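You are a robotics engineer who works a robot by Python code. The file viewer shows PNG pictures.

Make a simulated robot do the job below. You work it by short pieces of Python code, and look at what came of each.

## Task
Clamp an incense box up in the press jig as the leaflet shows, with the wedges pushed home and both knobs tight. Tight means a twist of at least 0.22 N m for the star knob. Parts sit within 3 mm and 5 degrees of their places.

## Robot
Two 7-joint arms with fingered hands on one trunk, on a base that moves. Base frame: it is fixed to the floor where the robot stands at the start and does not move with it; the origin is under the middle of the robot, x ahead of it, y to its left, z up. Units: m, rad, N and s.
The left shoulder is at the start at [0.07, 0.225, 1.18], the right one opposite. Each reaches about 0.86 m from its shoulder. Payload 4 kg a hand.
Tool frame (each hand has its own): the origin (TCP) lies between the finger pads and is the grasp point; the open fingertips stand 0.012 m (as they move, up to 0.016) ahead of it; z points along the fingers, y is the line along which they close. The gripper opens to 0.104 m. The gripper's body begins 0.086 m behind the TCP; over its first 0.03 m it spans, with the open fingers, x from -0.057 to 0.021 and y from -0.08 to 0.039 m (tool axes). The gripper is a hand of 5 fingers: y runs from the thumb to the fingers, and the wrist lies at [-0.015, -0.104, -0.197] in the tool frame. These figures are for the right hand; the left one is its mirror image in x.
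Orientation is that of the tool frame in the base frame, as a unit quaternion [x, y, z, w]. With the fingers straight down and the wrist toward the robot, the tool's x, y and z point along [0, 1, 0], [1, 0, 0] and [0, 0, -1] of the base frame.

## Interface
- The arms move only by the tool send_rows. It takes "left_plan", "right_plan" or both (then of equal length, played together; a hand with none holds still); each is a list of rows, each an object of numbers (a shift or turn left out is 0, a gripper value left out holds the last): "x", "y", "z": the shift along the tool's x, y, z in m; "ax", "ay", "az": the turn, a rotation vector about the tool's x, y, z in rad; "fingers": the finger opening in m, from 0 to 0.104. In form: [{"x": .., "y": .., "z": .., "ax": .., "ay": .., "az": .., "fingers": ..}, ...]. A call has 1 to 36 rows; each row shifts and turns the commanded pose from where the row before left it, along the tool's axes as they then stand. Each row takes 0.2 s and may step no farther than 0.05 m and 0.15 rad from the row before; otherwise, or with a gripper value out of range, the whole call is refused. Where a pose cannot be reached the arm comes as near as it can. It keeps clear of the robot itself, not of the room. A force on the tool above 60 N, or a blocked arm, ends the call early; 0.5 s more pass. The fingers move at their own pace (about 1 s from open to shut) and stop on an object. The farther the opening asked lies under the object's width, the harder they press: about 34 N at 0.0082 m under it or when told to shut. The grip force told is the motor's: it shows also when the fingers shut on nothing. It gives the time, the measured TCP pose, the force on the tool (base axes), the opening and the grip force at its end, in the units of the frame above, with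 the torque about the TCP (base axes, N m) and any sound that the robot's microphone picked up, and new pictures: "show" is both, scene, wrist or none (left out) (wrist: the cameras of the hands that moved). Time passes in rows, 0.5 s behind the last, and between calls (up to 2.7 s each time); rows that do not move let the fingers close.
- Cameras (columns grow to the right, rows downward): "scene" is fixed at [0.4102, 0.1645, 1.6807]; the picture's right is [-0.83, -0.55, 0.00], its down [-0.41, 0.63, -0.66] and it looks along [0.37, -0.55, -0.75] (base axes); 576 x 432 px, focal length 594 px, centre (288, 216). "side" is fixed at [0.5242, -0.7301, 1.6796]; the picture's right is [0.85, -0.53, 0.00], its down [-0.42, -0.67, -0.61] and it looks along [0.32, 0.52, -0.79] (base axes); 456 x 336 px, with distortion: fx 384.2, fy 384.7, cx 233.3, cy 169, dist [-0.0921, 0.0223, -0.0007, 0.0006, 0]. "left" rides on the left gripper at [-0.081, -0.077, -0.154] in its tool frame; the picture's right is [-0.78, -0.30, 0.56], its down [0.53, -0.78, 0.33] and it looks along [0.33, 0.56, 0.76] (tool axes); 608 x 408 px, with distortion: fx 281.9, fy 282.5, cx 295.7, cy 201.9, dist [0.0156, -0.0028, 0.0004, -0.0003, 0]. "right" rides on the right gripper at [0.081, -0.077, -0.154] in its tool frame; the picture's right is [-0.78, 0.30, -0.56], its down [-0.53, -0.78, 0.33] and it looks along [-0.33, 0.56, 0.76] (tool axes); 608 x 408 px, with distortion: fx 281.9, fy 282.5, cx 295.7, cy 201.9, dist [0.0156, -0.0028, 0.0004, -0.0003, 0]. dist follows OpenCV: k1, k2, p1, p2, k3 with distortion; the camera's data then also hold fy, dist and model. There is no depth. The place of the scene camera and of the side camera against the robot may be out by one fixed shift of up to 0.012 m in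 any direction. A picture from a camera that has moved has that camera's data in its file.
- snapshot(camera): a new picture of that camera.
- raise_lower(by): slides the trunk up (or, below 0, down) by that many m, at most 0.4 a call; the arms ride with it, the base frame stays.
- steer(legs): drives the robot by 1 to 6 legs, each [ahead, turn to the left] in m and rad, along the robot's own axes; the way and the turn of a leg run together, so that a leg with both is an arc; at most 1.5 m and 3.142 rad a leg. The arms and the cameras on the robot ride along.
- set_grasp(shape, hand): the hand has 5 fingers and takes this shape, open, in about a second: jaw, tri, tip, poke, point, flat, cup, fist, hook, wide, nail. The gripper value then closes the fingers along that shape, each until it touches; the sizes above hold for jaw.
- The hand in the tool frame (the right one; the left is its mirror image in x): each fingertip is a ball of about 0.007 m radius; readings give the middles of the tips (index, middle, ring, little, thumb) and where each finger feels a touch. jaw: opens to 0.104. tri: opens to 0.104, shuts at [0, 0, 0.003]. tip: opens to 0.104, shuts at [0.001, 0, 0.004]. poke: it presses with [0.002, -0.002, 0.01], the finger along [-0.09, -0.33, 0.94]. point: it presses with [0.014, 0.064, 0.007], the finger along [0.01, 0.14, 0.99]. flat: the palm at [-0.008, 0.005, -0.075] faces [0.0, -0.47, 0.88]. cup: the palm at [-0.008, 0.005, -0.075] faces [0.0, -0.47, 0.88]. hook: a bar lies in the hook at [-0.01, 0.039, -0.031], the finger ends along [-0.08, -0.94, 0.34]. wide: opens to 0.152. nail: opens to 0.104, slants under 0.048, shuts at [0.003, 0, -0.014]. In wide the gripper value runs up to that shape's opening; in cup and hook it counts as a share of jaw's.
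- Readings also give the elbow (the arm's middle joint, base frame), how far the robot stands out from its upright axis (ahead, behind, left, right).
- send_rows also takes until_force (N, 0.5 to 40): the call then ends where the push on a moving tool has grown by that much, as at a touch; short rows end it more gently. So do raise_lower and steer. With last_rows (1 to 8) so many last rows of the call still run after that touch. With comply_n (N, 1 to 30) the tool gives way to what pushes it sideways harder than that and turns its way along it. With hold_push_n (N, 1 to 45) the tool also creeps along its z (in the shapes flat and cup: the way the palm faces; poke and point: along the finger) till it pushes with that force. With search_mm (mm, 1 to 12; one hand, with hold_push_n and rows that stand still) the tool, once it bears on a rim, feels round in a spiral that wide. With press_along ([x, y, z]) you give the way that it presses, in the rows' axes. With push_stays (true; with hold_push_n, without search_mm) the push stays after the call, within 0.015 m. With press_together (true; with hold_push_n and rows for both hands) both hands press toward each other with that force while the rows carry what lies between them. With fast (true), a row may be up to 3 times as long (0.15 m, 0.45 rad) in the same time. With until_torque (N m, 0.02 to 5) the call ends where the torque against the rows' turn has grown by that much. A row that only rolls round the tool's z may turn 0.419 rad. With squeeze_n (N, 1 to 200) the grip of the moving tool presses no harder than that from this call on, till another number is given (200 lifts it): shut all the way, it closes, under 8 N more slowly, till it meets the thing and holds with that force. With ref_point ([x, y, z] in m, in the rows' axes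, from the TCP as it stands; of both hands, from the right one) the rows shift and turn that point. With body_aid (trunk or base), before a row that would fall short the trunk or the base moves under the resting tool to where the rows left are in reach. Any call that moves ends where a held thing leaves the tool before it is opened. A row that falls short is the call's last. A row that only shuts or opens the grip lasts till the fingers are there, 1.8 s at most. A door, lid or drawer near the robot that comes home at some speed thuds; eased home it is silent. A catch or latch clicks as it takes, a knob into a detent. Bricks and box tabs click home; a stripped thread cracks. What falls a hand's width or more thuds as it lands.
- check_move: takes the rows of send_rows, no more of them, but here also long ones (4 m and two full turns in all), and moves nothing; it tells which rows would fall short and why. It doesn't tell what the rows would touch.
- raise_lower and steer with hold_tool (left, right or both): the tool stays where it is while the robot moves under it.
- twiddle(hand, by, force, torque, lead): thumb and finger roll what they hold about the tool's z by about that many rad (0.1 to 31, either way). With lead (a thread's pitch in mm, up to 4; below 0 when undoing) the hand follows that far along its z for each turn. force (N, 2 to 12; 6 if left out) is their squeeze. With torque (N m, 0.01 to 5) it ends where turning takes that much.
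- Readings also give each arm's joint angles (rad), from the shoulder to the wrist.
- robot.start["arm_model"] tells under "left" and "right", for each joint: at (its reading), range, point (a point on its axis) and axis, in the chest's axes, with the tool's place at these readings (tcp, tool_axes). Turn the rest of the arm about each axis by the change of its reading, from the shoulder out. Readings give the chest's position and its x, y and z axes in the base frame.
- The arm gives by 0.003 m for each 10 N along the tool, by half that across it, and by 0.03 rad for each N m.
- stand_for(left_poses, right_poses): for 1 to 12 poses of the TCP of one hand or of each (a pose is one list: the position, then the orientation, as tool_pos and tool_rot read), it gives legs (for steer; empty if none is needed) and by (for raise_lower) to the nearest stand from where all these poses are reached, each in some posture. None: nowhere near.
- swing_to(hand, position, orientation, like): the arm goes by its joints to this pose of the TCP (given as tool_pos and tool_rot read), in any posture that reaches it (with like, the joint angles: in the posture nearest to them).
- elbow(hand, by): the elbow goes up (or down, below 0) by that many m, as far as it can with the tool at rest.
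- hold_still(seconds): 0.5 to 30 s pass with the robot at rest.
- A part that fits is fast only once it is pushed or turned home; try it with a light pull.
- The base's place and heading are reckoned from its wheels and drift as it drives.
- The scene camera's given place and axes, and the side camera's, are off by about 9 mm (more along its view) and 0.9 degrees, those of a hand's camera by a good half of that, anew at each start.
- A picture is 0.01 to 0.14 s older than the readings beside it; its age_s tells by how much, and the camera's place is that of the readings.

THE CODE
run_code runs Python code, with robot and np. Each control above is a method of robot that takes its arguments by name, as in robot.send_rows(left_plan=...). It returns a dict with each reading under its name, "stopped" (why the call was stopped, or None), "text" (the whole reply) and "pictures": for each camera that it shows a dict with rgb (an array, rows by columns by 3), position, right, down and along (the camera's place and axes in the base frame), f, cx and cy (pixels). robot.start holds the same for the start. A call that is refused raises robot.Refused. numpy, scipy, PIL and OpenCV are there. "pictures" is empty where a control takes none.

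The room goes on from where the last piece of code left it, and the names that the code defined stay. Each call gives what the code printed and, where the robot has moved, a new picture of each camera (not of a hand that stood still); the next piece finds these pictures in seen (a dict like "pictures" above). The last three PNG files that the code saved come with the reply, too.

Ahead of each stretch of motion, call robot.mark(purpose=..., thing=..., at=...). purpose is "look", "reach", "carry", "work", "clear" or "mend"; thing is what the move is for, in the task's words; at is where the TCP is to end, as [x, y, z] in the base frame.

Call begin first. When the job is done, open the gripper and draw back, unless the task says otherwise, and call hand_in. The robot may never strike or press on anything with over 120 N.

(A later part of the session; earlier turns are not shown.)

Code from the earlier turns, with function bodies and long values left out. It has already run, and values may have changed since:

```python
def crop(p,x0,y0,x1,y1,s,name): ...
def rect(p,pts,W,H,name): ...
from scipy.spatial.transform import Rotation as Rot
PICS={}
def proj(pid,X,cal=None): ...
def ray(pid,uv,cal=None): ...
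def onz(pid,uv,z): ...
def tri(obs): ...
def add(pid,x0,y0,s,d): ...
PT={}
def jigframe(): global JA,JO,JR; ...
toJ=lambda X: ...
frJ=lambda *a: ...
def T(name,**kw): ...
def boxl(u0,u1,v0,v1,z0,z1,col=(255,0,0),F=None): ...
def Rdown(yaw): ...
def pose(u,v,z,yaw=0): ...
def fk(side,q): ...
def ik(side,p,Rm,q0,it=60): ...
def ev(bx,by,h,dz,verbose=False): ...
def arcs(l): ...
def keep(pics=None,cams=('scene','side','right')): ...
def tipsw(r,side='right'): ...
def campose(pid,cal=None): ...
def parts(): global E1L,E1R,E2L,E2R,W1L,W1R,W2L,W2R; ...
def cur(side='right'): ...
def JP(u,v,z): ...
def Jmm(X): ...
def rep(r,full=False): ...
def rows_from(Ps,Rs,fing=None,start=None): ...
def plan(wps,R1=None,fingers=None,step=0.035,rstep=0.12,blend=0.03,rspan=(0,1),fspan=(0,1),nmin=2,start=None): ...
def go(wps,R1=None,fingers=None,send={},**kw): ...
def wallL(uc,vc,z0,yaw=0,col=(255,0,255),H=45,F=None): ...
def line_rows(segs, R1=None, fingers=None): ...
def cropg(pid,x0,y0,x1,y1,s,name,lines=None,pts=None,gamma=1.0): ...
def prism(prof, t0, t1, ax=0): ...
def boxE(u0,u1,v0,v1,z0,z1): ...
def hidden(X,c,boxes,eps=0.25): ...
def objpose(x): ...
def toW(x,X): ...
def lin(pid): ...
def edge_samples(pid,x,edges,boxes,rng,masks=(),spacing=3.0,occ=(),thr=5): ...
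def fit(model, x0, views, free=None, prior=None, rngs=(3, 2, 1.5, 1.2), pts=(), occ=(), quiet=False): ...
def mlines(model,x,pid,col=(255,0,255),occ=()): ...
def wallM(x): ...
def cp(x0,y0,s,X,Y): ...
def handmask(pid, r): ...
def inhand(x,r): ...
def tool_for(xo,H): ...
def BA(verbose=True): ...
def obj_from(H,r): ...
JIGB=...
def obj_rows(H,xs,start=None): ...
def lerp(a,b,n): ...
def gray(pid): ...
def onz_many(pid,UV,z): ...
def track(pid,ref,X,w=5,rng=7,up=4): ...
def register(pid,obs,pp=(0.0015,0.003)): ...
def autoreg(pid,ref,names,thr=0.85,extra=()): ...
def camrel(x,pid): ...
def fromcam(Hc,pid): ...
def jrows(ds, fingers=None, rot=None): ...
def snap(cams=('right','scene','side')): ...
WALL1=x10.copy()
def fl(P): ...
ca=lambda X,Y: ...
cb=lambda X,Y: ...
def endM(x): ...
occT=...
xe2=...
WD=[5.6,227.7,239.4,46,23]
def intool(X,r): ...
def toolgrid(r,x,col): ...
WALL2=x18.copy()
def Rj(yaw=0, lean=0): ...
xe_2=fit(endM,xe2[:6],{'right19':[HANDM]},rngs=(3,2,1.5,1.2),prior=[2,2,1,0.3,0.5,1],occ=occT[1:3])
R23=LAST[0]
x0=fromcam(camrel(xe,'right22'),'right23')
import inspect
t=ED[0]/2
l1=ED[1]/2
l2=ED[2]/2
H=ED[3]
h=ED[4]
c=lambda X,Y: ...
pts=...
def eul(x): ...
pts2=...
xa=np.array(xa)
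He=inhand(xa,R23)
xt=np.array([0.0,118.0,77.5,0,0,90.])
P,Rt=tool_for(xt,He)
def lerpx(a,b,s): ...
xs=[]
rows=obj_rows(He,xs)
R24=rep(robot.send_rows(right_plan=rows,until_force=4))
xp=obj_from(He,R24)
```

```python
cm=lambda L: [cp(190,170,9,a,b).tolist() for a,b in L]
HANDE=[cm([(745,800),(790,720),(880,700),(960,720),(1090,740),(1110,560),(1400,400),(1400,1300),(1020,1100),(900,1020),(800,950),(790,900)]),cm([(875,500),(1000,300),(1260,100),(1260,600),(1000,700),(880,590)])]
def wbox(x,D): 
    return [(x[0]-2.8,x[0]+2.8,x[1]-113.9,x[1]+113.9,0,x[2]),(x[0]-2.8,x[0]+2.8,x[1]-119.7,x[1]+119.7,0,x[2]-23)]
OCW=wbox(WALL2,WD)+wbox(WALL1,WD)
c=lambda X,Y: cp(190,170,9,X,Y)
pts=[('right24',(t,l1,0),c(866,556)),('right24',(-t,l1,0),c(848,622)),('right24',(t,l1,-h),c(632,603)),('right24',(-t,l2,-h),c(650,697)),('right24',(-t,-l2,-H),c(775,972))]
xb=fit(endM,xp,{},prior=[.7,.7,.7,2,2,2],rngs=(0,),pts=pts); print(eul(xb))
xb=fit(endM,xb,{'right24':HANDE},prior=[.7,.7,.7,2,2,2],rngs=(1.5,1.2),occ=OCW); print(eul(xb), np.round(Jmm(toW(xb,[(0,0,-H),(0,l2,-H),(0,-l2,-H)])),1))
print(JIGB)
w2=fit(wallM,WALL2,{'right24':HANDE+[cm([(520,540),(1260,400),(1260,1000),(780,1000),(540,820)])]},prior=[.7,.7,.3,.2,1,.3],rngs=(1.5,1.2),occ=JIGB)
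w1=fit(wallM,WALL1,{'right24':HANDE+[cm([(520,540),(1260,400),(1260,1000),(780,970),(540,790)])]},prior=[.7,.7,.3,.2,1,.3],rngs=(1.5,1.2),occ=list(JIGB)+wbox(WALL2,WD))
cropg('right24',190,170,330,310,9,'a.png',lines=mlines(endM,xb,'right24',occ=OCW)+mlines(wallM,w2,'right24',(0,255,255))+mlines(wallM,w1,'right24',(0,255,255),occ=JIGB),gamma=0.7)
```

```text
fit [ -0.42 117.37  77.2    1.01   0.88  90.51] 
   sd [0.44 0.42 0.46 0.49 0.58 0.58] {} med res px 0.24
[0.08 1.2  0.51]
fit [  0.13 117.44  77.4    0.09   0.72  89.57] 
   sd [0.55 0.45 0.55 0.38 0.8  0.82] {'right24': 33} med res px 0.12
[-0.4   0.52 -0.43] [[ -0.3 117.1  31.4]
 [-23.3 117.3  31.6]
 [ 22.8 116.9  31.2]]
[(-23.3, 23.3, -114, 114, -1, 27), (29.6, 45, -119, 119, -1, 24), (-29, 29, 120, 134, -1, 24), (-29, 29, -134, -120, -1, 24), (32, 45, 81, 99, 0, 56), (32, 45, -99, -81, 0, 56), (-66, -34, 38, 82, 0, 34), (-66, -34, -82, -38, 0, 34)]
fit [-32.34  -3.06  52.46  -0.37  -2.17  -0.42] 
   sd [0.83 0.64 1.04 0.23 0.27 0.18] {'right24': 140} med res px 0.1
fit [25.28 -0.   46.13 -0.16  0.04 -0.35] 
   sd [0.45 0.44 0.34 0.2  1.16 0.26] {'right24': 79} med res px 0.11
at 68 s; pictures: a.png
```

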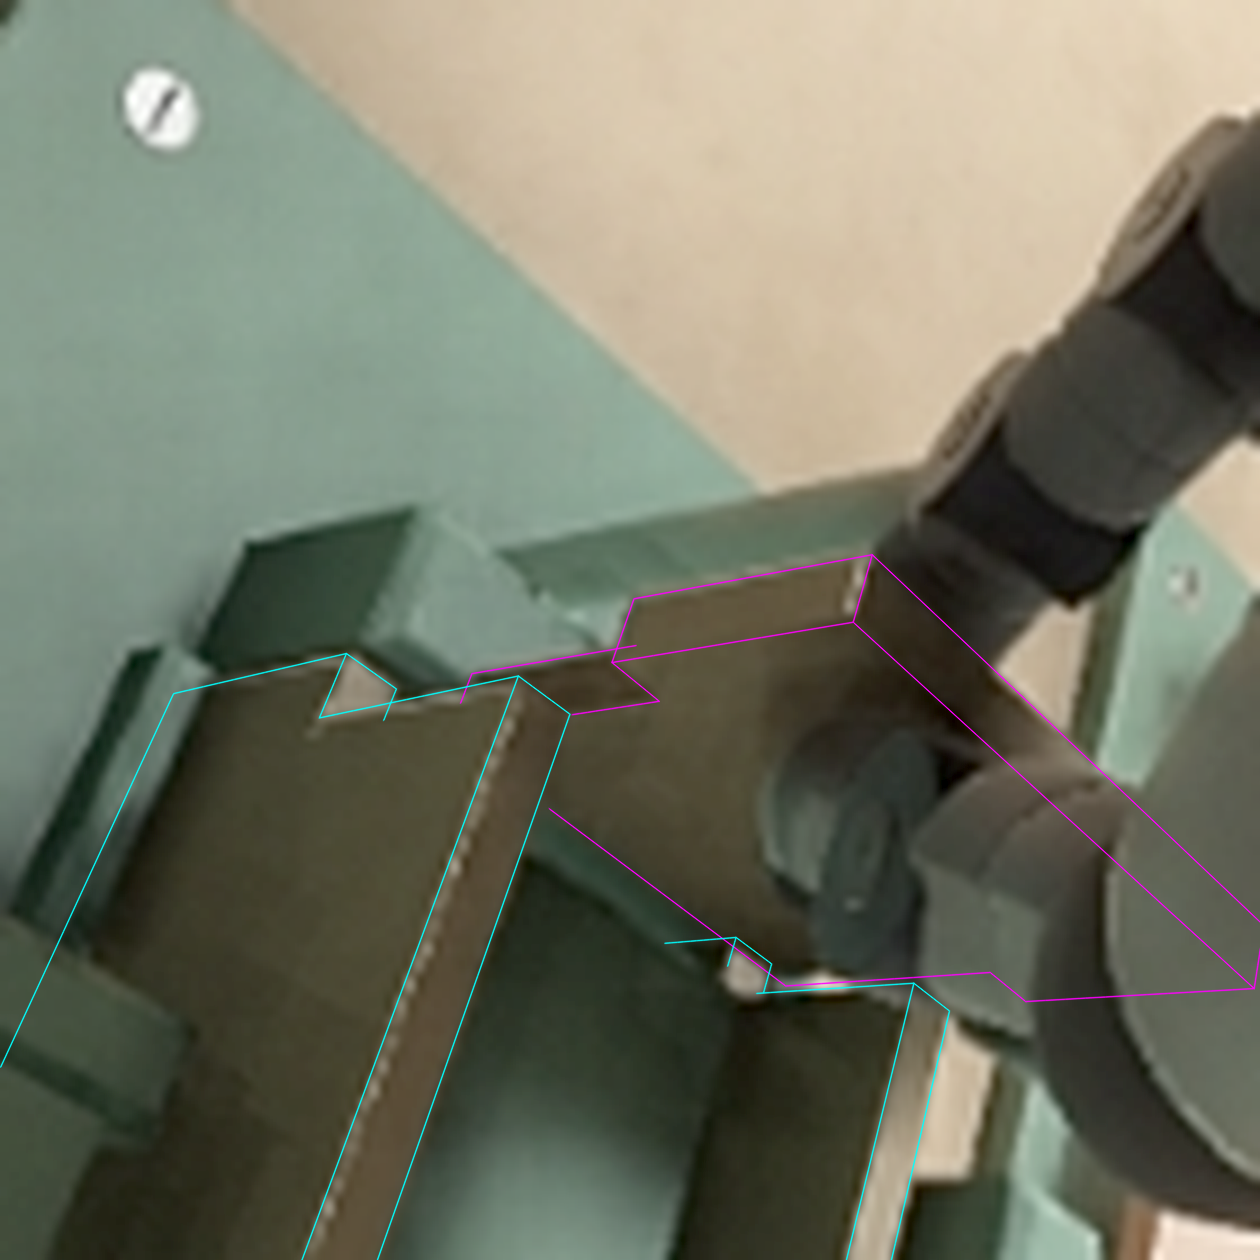

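```python
He=inhand(xb,R24)
ds=[(0,0.2,-2),(0,0.1,-1.5),(0,0,-1.5),(0,0,-1.5),(0,0,-1.5),(0,0,-1.5),(0,0,-2),(0,0,-3),(0,0,-3)]
R25=rep(robot.send_rows(right_plan=jrows(ds),until_force=2.5))
print(obj_from(He,R25))
```

```text
t 70.5 stopped: None | TCP(J) [-12.3 120.3  55. ] rot(J)deg [-11.   -18.04  87.8 ] F(J) [ 0.8  0.3 -0.6] T [ 0.01  0.01 -0.01] open 0.0045 gripF 5.6
    right_fingertips: [[0.0005, 0.0078, 0.0037], [-0.0082, -0.0026, -0.0591], [-0.0252, -0.0045, -0.0652], [-0.0367, -0.0051, -0.0693], [0.0005, -0.0083, 0.0018]]
    right_touch: [[0.0007, 0.002, 0.0027], -, -, -, [0.0013, -0.0036, 0.0018]]
    right_joint angles: [-0.115, 1.307, -0.737, 2.152, 0.929, -0.3, -0.623]
    right_elbow: [0.5222, -0.5541, 1.1937]
    right joints allow a turn about the tool's z of: [1.571, -4.014]
    trunk travel left (down, up): [-0.789, 0.151]
[  0.804  120.7698  60.2959   0.0923   0.7204  89.5675]
at 70 s; pictures: scene, right, side
```

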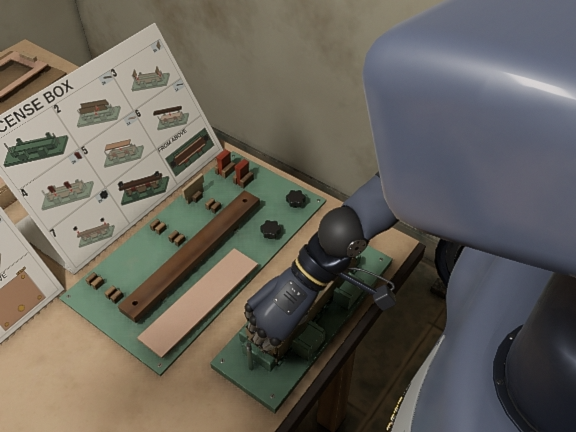

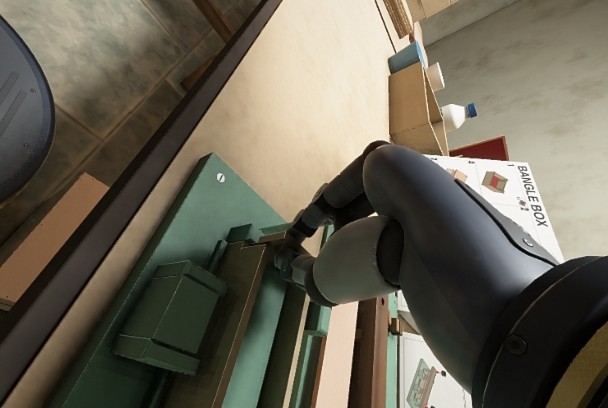

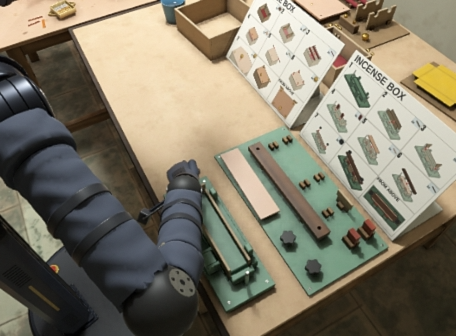

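```python
n=keep()
autoreg('right25','right24',['J2','BLL','BLR','EOT','EOB','RLO','EIT'],thr=0.8)
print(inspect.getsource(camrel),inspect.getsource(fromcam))
xp=fromcam(camrel(xb,'right24'),'right25'); print(xp,eul(xp))
cropg('right25',190,170,330,310,9,'a.png',lines=mlines(endM,xp,'right25',occ=OCW),pts=[PT[k] for k in ['J2','BLL','BLR','EOT','EOB','RLO','EIT','SL']],gamma=0.7)
cropg('right25',190,170,330,310,9,'b.png',gamma=0.7)
cropg('scene25',240,315,300,375,16,'c.png',lines=mlines(endM,xp,'scene25'),gamma=0.7)
```

```text
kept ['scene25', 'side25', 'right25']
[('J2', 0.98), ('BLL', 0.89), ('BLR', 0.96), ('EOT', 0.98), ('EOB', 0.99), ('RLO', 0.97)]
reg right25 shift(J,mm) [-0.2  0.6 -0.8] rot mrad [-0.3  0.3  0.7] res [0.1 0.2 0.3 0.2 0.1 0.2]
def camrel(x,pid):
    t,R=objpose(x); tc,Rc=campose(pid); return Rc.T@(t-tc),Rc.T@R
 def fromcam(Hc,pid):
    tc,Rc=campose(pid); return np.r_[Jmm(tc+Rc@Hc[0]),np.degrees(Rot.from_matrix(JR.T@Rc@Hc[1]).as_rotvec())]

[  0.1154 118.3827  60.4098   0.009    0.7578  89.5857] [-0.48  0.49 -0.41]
at 70 s; pictures: a.png, b.png, c.png
```

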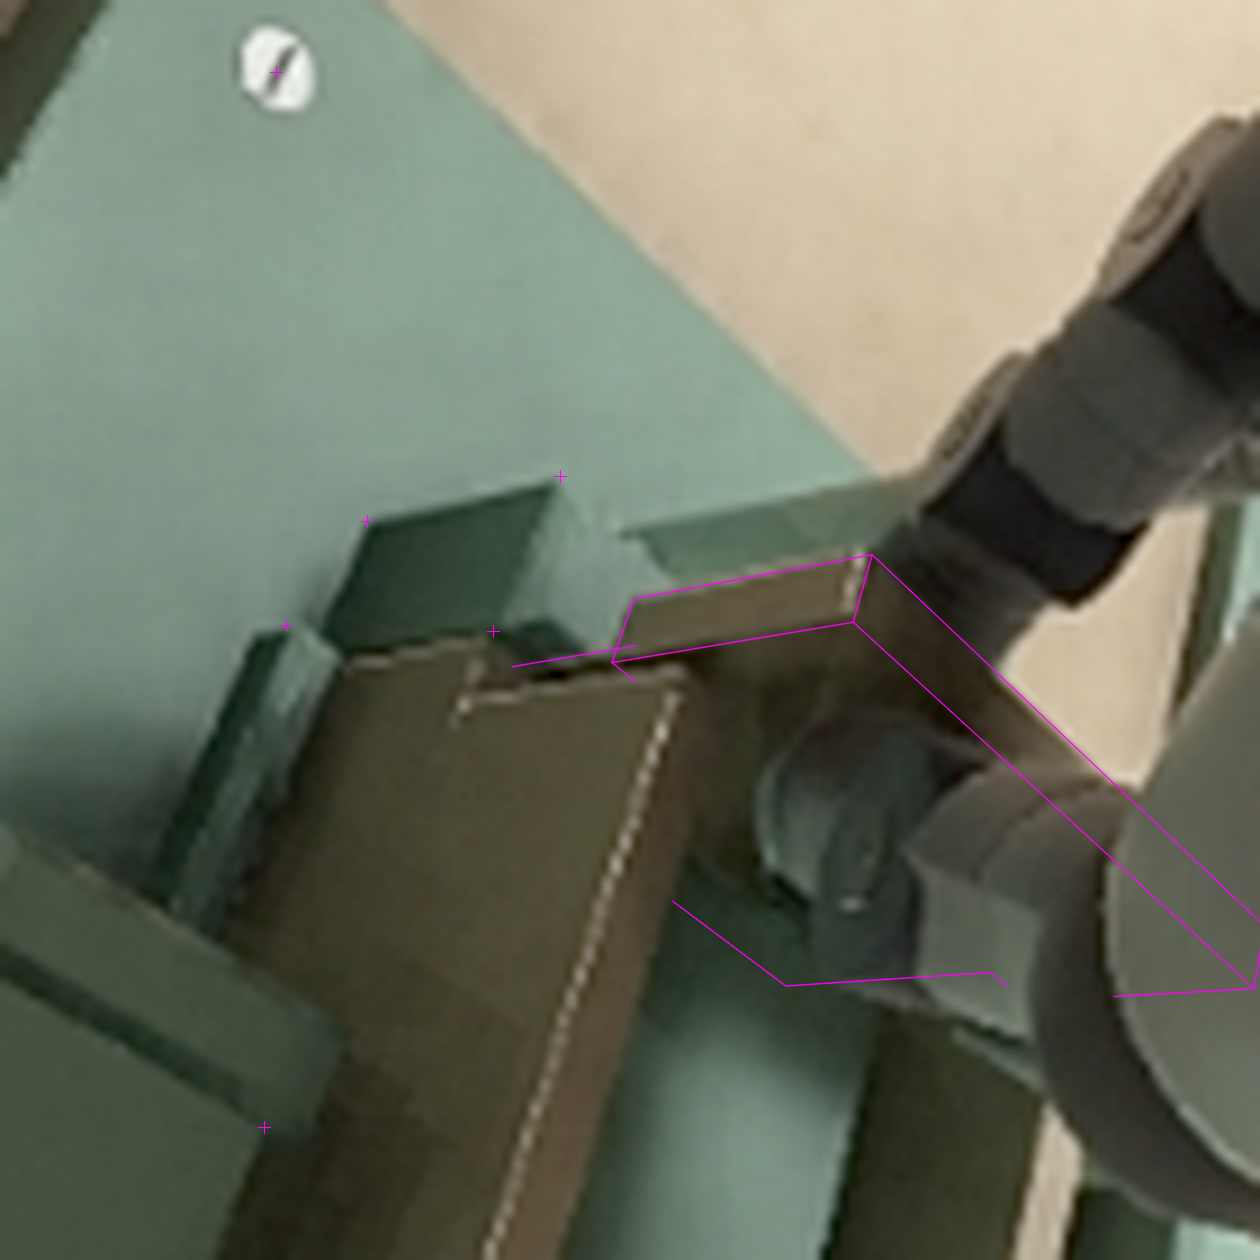

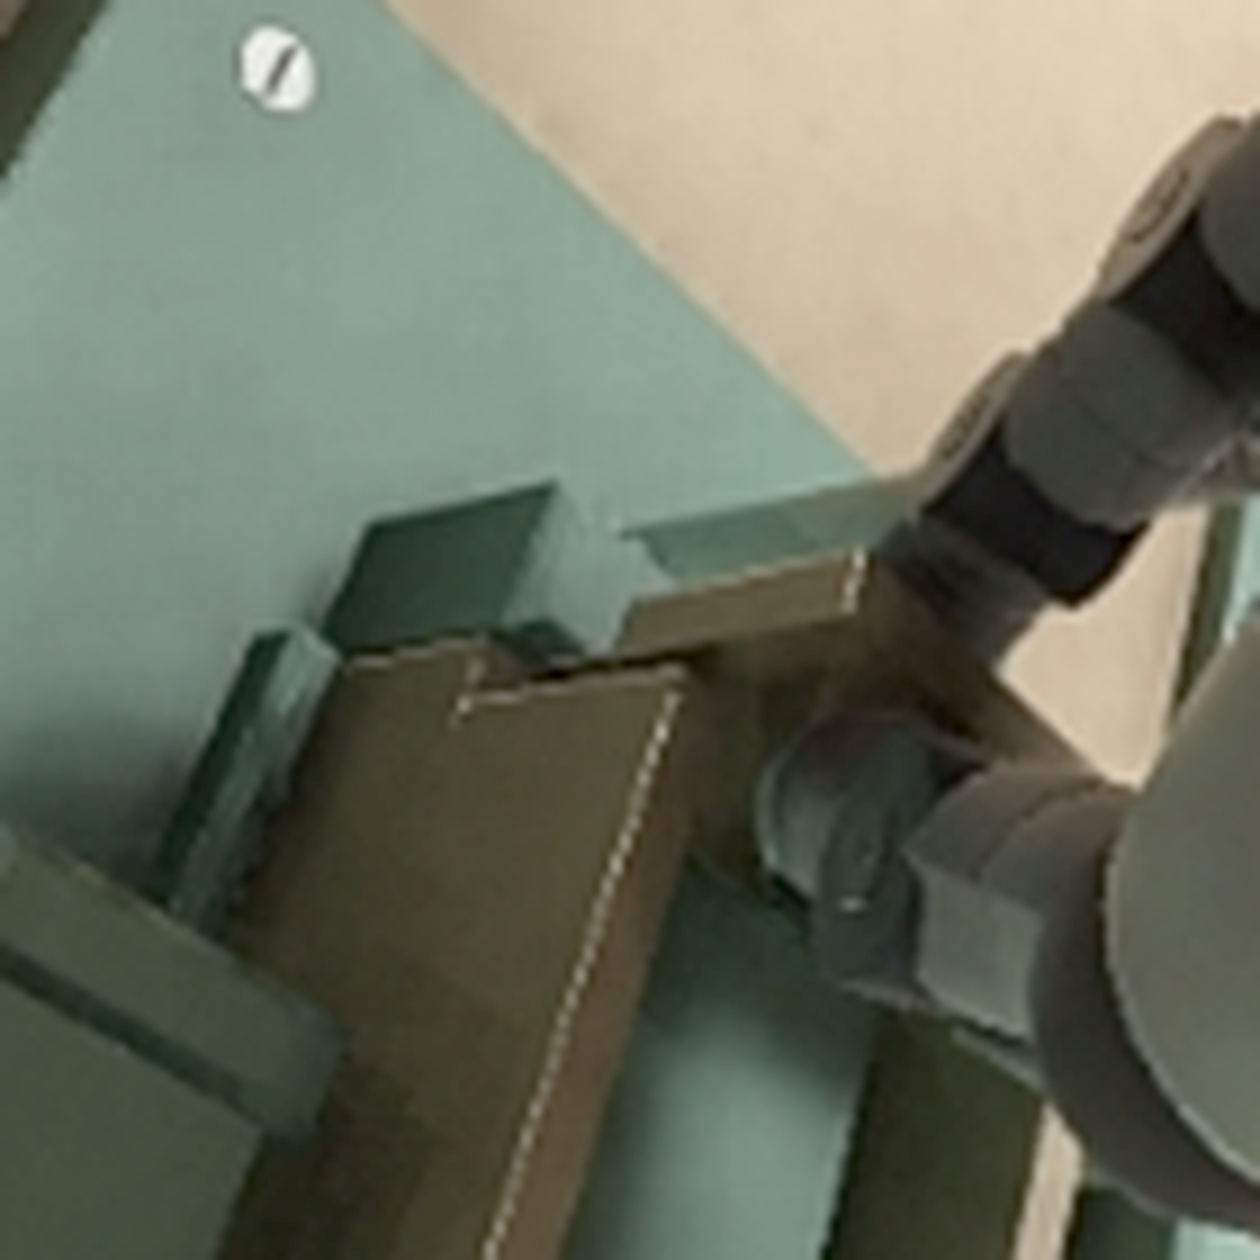

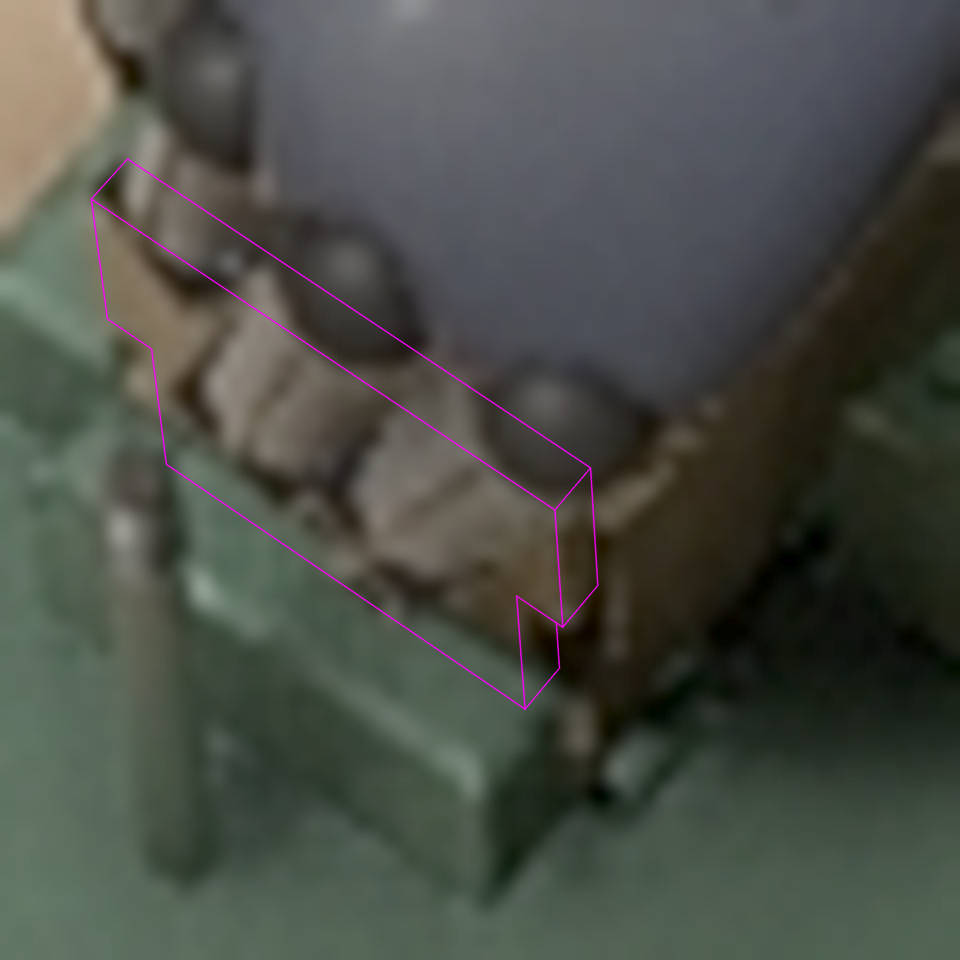

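```python
Rt=Rot.from_quat(R25['right_tool_rot']).as_matrix()
print('TCP from cam',Jmm(np.array(PICS['right25'][1]['position'])-Rt@np.array([0.081,-0.077,-0.154])))
Rt=Rot.from_quat(R24['right_tool_rot']).as_matrix()
print('TCP from cam',Jmm(np.array(PICS['right24'][1]['position'])-Rt@np.array([0.081,-0.077,-0.154])))
ds=[(0,-0.3,-4),(0,-0.2,-4),(0,0,-3),(0,0,-2),(0,0,-1.5),(0,0,-1),(0,0,-0.7)]
R26=rep(robot.send_rows(right_plan=jrows(ds),until_force=2.5))
```

```text
TCP from cam [-12.6112 119.5759  55.6356]
TCP from cam [-12.4923 119.08    71.2356]
t 72.4 stopped: stopped in row 7 (right hand): the force on the tool changed by as much as was asked; the commanded pose now lies on the row's line, as far along as the tool got | TCP(J) [-13.1 119.3  39.9] rot(J)deg [-11.   -18.04  87.8 ] F(J) [-0.2 -0.1  1. ] T [ 0.02  -0.009 -0.02 ] open 0.0046 gripF 6.2
    right_fingertips: [[0.0005, 0.0078, 0.0037], [-0.0082, -0.0026, -0.0591], [-0.0252, -0.0045, -0.0652], [-0.0367, -0.0051, -0.0693], [0.0005, -0.0083, 0.0018]]
    right_touch: [[0.0009, 0.0018, 0.0029], -, -, -, [0.0014, -0.0042, 0.0033]]
    right_joint angles: [-0.099, 1.278, -0.768, 2.11, 0.941, -0.286, -0.665]
    right_elbow: [0.5213, -0.5496, 1.1812]
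    right joints allow a turn about the tool's z of: [1.396, -4.014]
    trunk travel left (down, up): [-0.789, 0.151]
    stopped in row 7 (right hand): the force on the tool changed by as much as was asked; the commanded pose now lies on the row's line, as far along as the tool got
at 72 s; pictures: scene, right, side
```

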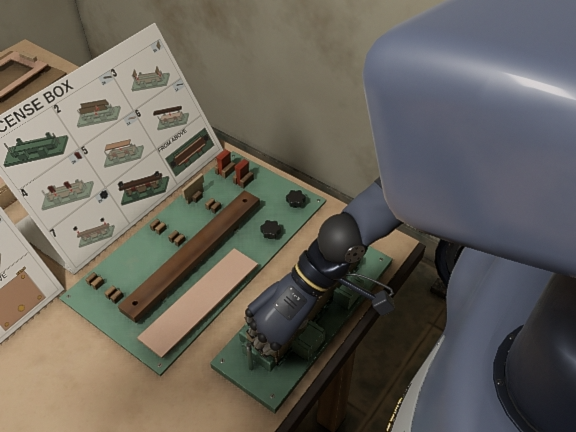

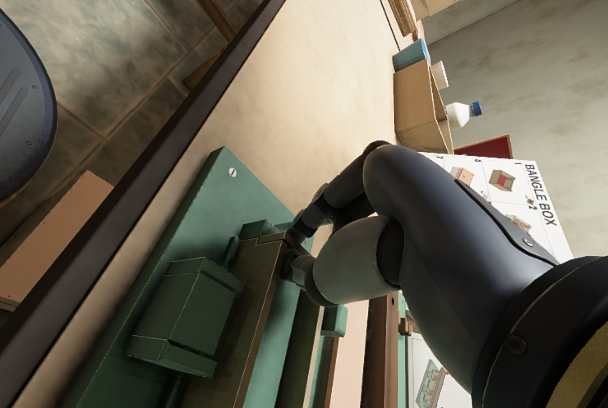

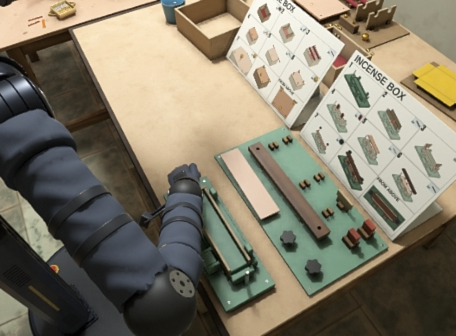

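```python
n=keep()
cropg('right26',190,170,330,310,9,'a.png',gamma=0.6)
print(xe2,xe_2)
xq=fit(endM,xe_2,{'scene26':[],'side26':[]},prior=[1,1,.3,.5,1,2],rngs=(1.5,1.2),occ=occT)
cropg('scene26',170,140,270,220,10,'b.png',lines=mlines(endM,xq,'scene26'),gamma=0.8)
cropg('side26',320,180,390,260,12,'c.png',lines=mlines(endM,xq,'side26'),gamma=0.8)
```

```text
kept ['scene26', 'side26', 'right26']
[334.3686 -85.0767  35.2315   0.0283  -0.6116  -0.1037   5.6239  57.5326  45.8504  45.9944  22.9998] [334.3965 -85.6719  35.5402  -0.1884  -0.3583  -0.5411]
fit [334.27 -85.04  35.49  -0.13  -1.    -0.11] 
   sd [0.29 0.45 0.29 0.48 0.82 0.77] {'scene26': 20, 'side26': 12} med res px 0.09
at 72 s; pictures: a.png, b.png, c.png
```

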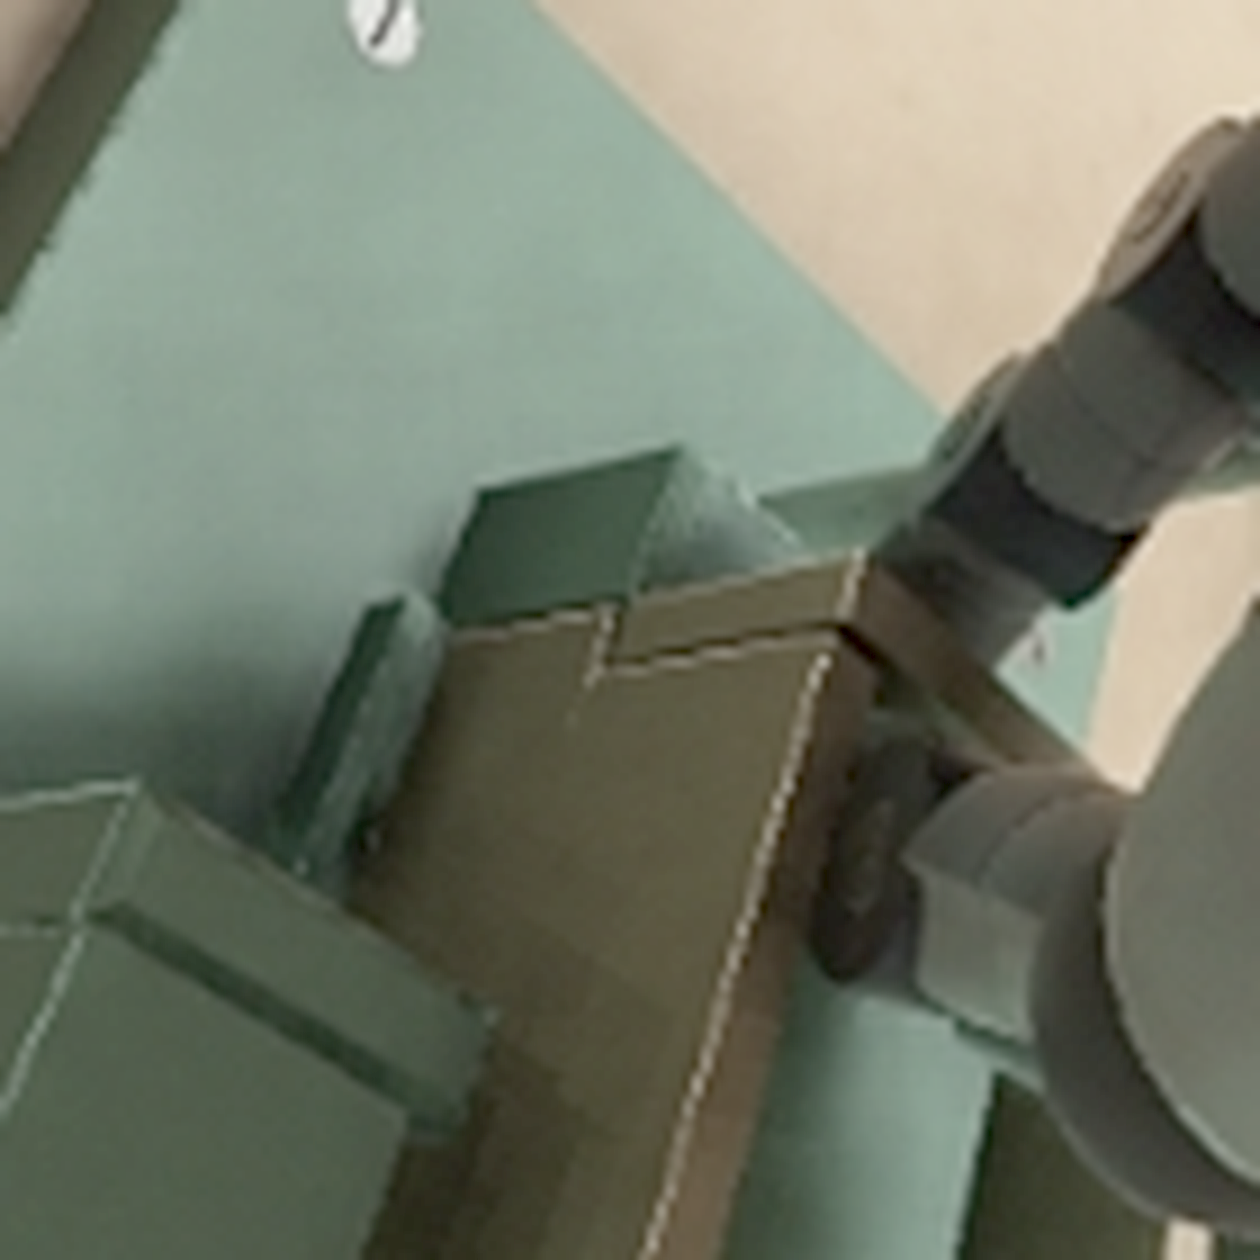

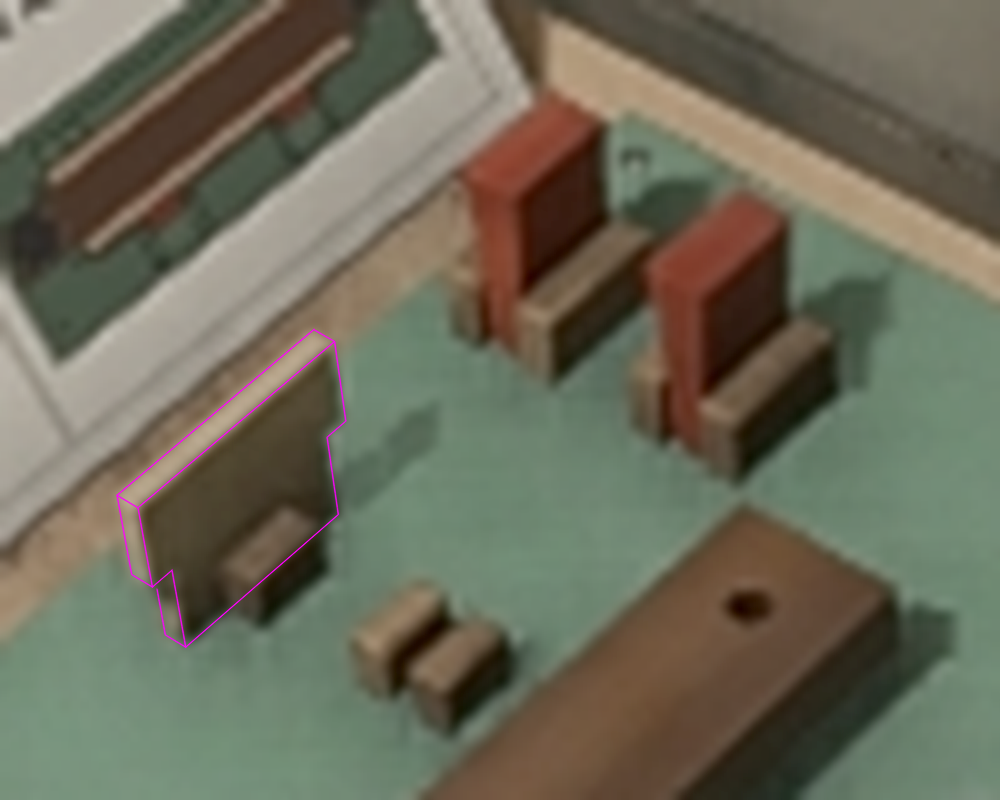

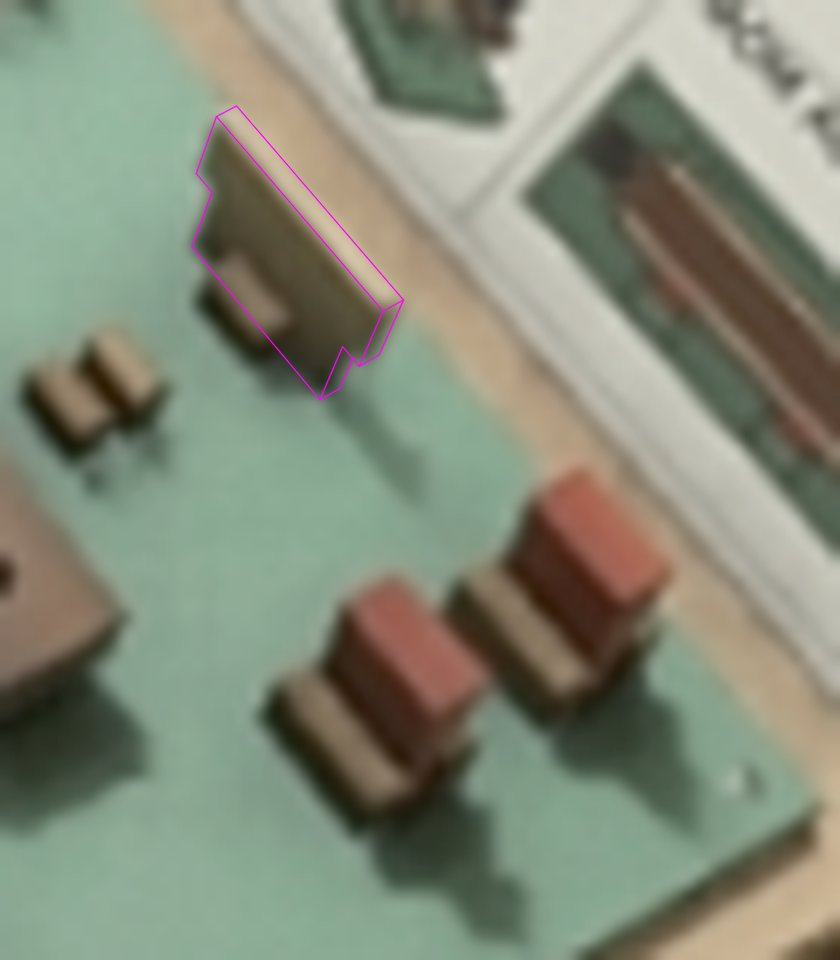

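```python
print('room wall foot',onz('scene26',np.array([215,128.]),0.1),onz('scene26',np.array([430,255.]),0.1))
print('He',np.round(He[0]*1000,1))
xw=np.r_[xq[:3],0,0,0]
Hg=(He[0].copy(),He[1].copy())
Pg,Rg=tool_for(xw,Hg); print(Jmm(Pg)-xw[:3])
Rg=Rot.from_rotvec(JR@np.radians([-2.5,0,0]))*Rg
Pg=JP(xw[0]+0.3,xw[1]+11,xw[2]-5.0)
print(Rg.as_matrix().T@JR)
Ph=Pg+np.array([0,0,0.026])
p,R=cur()
rows=[{'fingers':0.015},{}]+plan([p+np.array([0,0,0.055]),JP(250,-40,105),Ph],Rg,fingers=0.022,step=0.04,rstep=0.135,blend=0.04,rspan=(0.22,0.95),fspan=(0.4,1))
print(len(rows),robot.check_move(right_plan=rows)['text'][:300])
def trace(rows,start=None):
    p,R=start or cur(); out=[]
    for r in rows:
        p=p+R.apply([r.get('x',0),r.get('y',0),r.get('z',0)]); R=R*Rot.from_rotvec([r.get('ax',0),r.get('ay',0),r.get('az',0)]); out.append((p.copy(),R))
    return out
for p_,R_ in trace(rows): print(np.round(Jmm(p_)),round(np.degrees((R_*R.inv()).magnitude())),end='; ')
```

```text
room wall foot [ 1.725  -1.2172  0.1   ] [ 0.7175 -1.109   0.1   ]
He [-14.1   1.   -0.8]
[-0.5011 13.0503 -5.455 ]
[[ 0.03    0.93   -0.3663]
 [ 0.9961  0.0024  0.0876]
 [ 0.0824 -0.3676 -0.9263]]
25 every row is in reach
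right fingertips at the last pose, as now bent (base frame): [[1.056, -0.412, 0.853], [1.042, -0.397, 0.914], [1.038, -0.41, 0.926], [1.036, -0.419, 0.935], [1.039, -0.411, 0.854]]
[-13. 119.  40.] 0; [-13. 119.  40.] 0; [-13. 119.  42.] 0; [-13. 119.  48.] 0; [-13. 119.  58.] 0; [-11. 118.  72.] 0; [ -3. 113.  87.] 0; [ 15. 103.  95.] 1; [37. 89. 97.] 3; [61. 74. 98.] 7; [85. 60. 99.] 12; [109.  46. 100.] 18; [133.  31. 100.] 26; [156.  17. 101.] 34; [180.   2. 102.] 41; [204. -12. 103.] 49; [228. -27. 103.] 57; [252. -39.  99.] 64; [275. -50.  90.] 72; [293. -57.  80.] 78; [308. -63.  72.] 83; [320. -68.  65.] 87; [328. -71.  60.] 89; [333. -73.  57.] 90; [335. -74.  56.] 90;
at 72 s; pictures: scene, side
```

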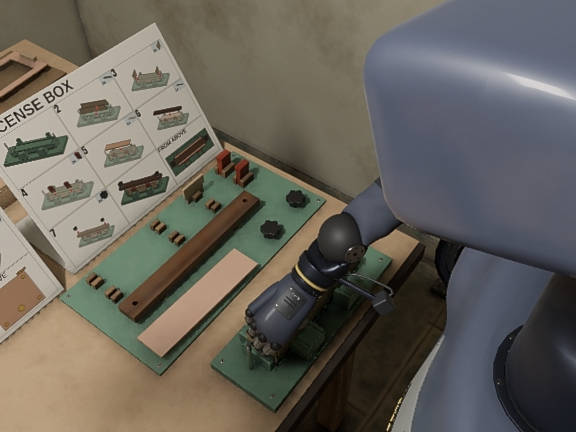

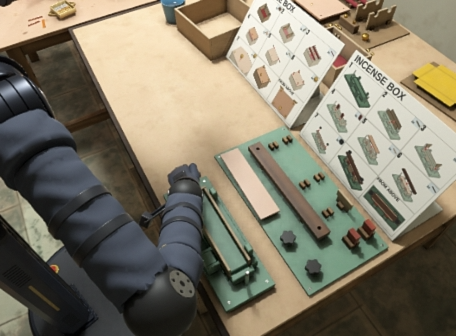

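```python
Rg=Rot.from_rotvec(JR@np.radians([-2.4,0,0]))*Rg
p,R=cur()
robot.mark(purpose='clear',thing='first end wall',at=[float(v) for v in p+[0,0,0.04]])
rows=[{'fingers':0.015},{}]+jrows([(0,-0.3,4),(0,-1,10),(0,-2,14),(0,-2,12)])
r=rep(robot.send_rows(right_plan=rows))
p,R=cur()
robot.mark(purpose='reach',thing='second end wall',at=[float(v) for v in Pg])
R27=go([JP(10,90,102),JP(250,-40,105),Ph],Rg,fingers=0.022,step=0.04,rstep=0.135,blend=0.04,rspan=(0.1,0.95),fspan=(0.4,1))
```

```text
t 74.7 stopped: None | TCP(J) [-13.6 112.9  81.9] rot(J)deg [-11.   -18.03  87.68] F(J) [-0.1  1.2  0.9] T [-0.01 -0.01 -0.02] open 0.0159 gripF 0.0
    right_fingertips: [[0.0012, 0.0151, 0.0039], [-0.0081, -0.003, -0.0494], [-0.0248, -0.007, -0.0557], [-0.0369, -0.0076, -0.0638], [0.0002, -0.0159, 0.0025]]
    right_joint angles: [-0.127, 1.403, -0.707, 2.218, 0.937, -0.281, -0.564]
    right_elbow: [0.5252, -0.5587, 1.2204]
    right joints allow a turn about the tool's z of: [0.0, -4.014]
    trunk travel left (down, up): [-0.789, 0.151]
t 79.2 stopped: None | TCP(J) [335.2 -72.8  56.6] rot(J)deg [-23.82  -5.27  -0.63] F(J) [-0.3 -0.6  0.4] T [ 0.01  0.01 -0.01] open 0.0212 gripF 0.1
    right_fingertips: [[0.0001, 0.0166, 0.004], [-0.0082, -0.0034, -0.0467], [-0.0251, -0.0072, -0.0546], [-0.036, -0.0081, -0.0621], [0.0002, -0.0195, 0.0032]]
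    right_joint angles: [0.497, 0.663, -0.405, 1.15, 0.086, -0.934, 0.422]
    right_elbow: [0.6292, -0.4051, 1.0693]
    right joints allow a turn about the tool's z of: [1.396, -1.222]
    trunk travel left (down, up): [-0.789, 0.151]
at 79 s; pictures: scene, right, side
```

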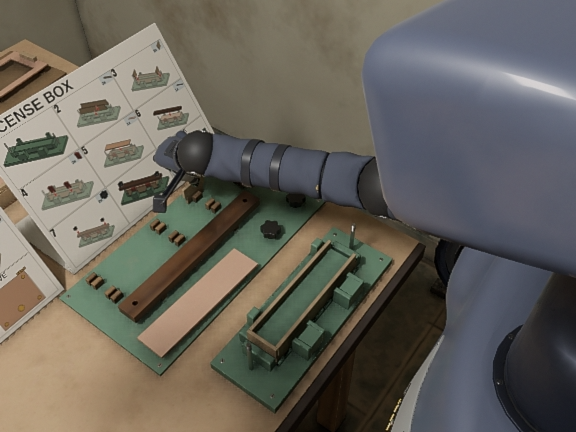

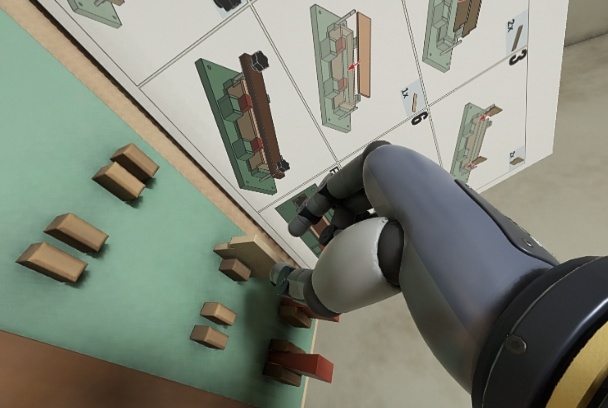

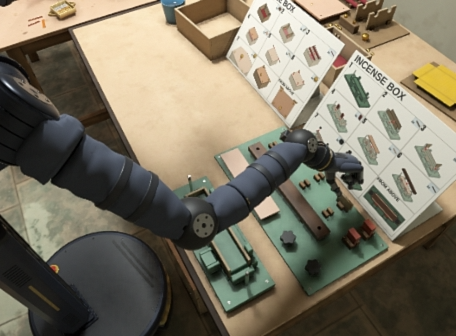

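```python
n=keep()
cropg('right27',190,200,350,390,6,'a.png',lines=mlines(endM,xq,'right27'),gamma=0.8)
EL=np.array([0,117.6,45.8,0,0,90.]); ER=np.array([0,-116.8,45.8,0,0,90.])
cropg('scene27',210,215,400,410,6,'b.png',lines=mlines(endM,EL,'scene27',occ=OCW)+mlines(wallM,WALL2,'scene27',(0,255,255),occ=JIGB)+mlines(wallM,WALL1,'scene27',(0,255,255),occ=JIGB),gamma=0.7)
cropg('right27',250,280,350,400,10,'c.png',gamma=0.7)
```

```text
kept ['scene27', 'side27', 'right27']
at 79 s; pictures: a.png, b.png, c.png
```

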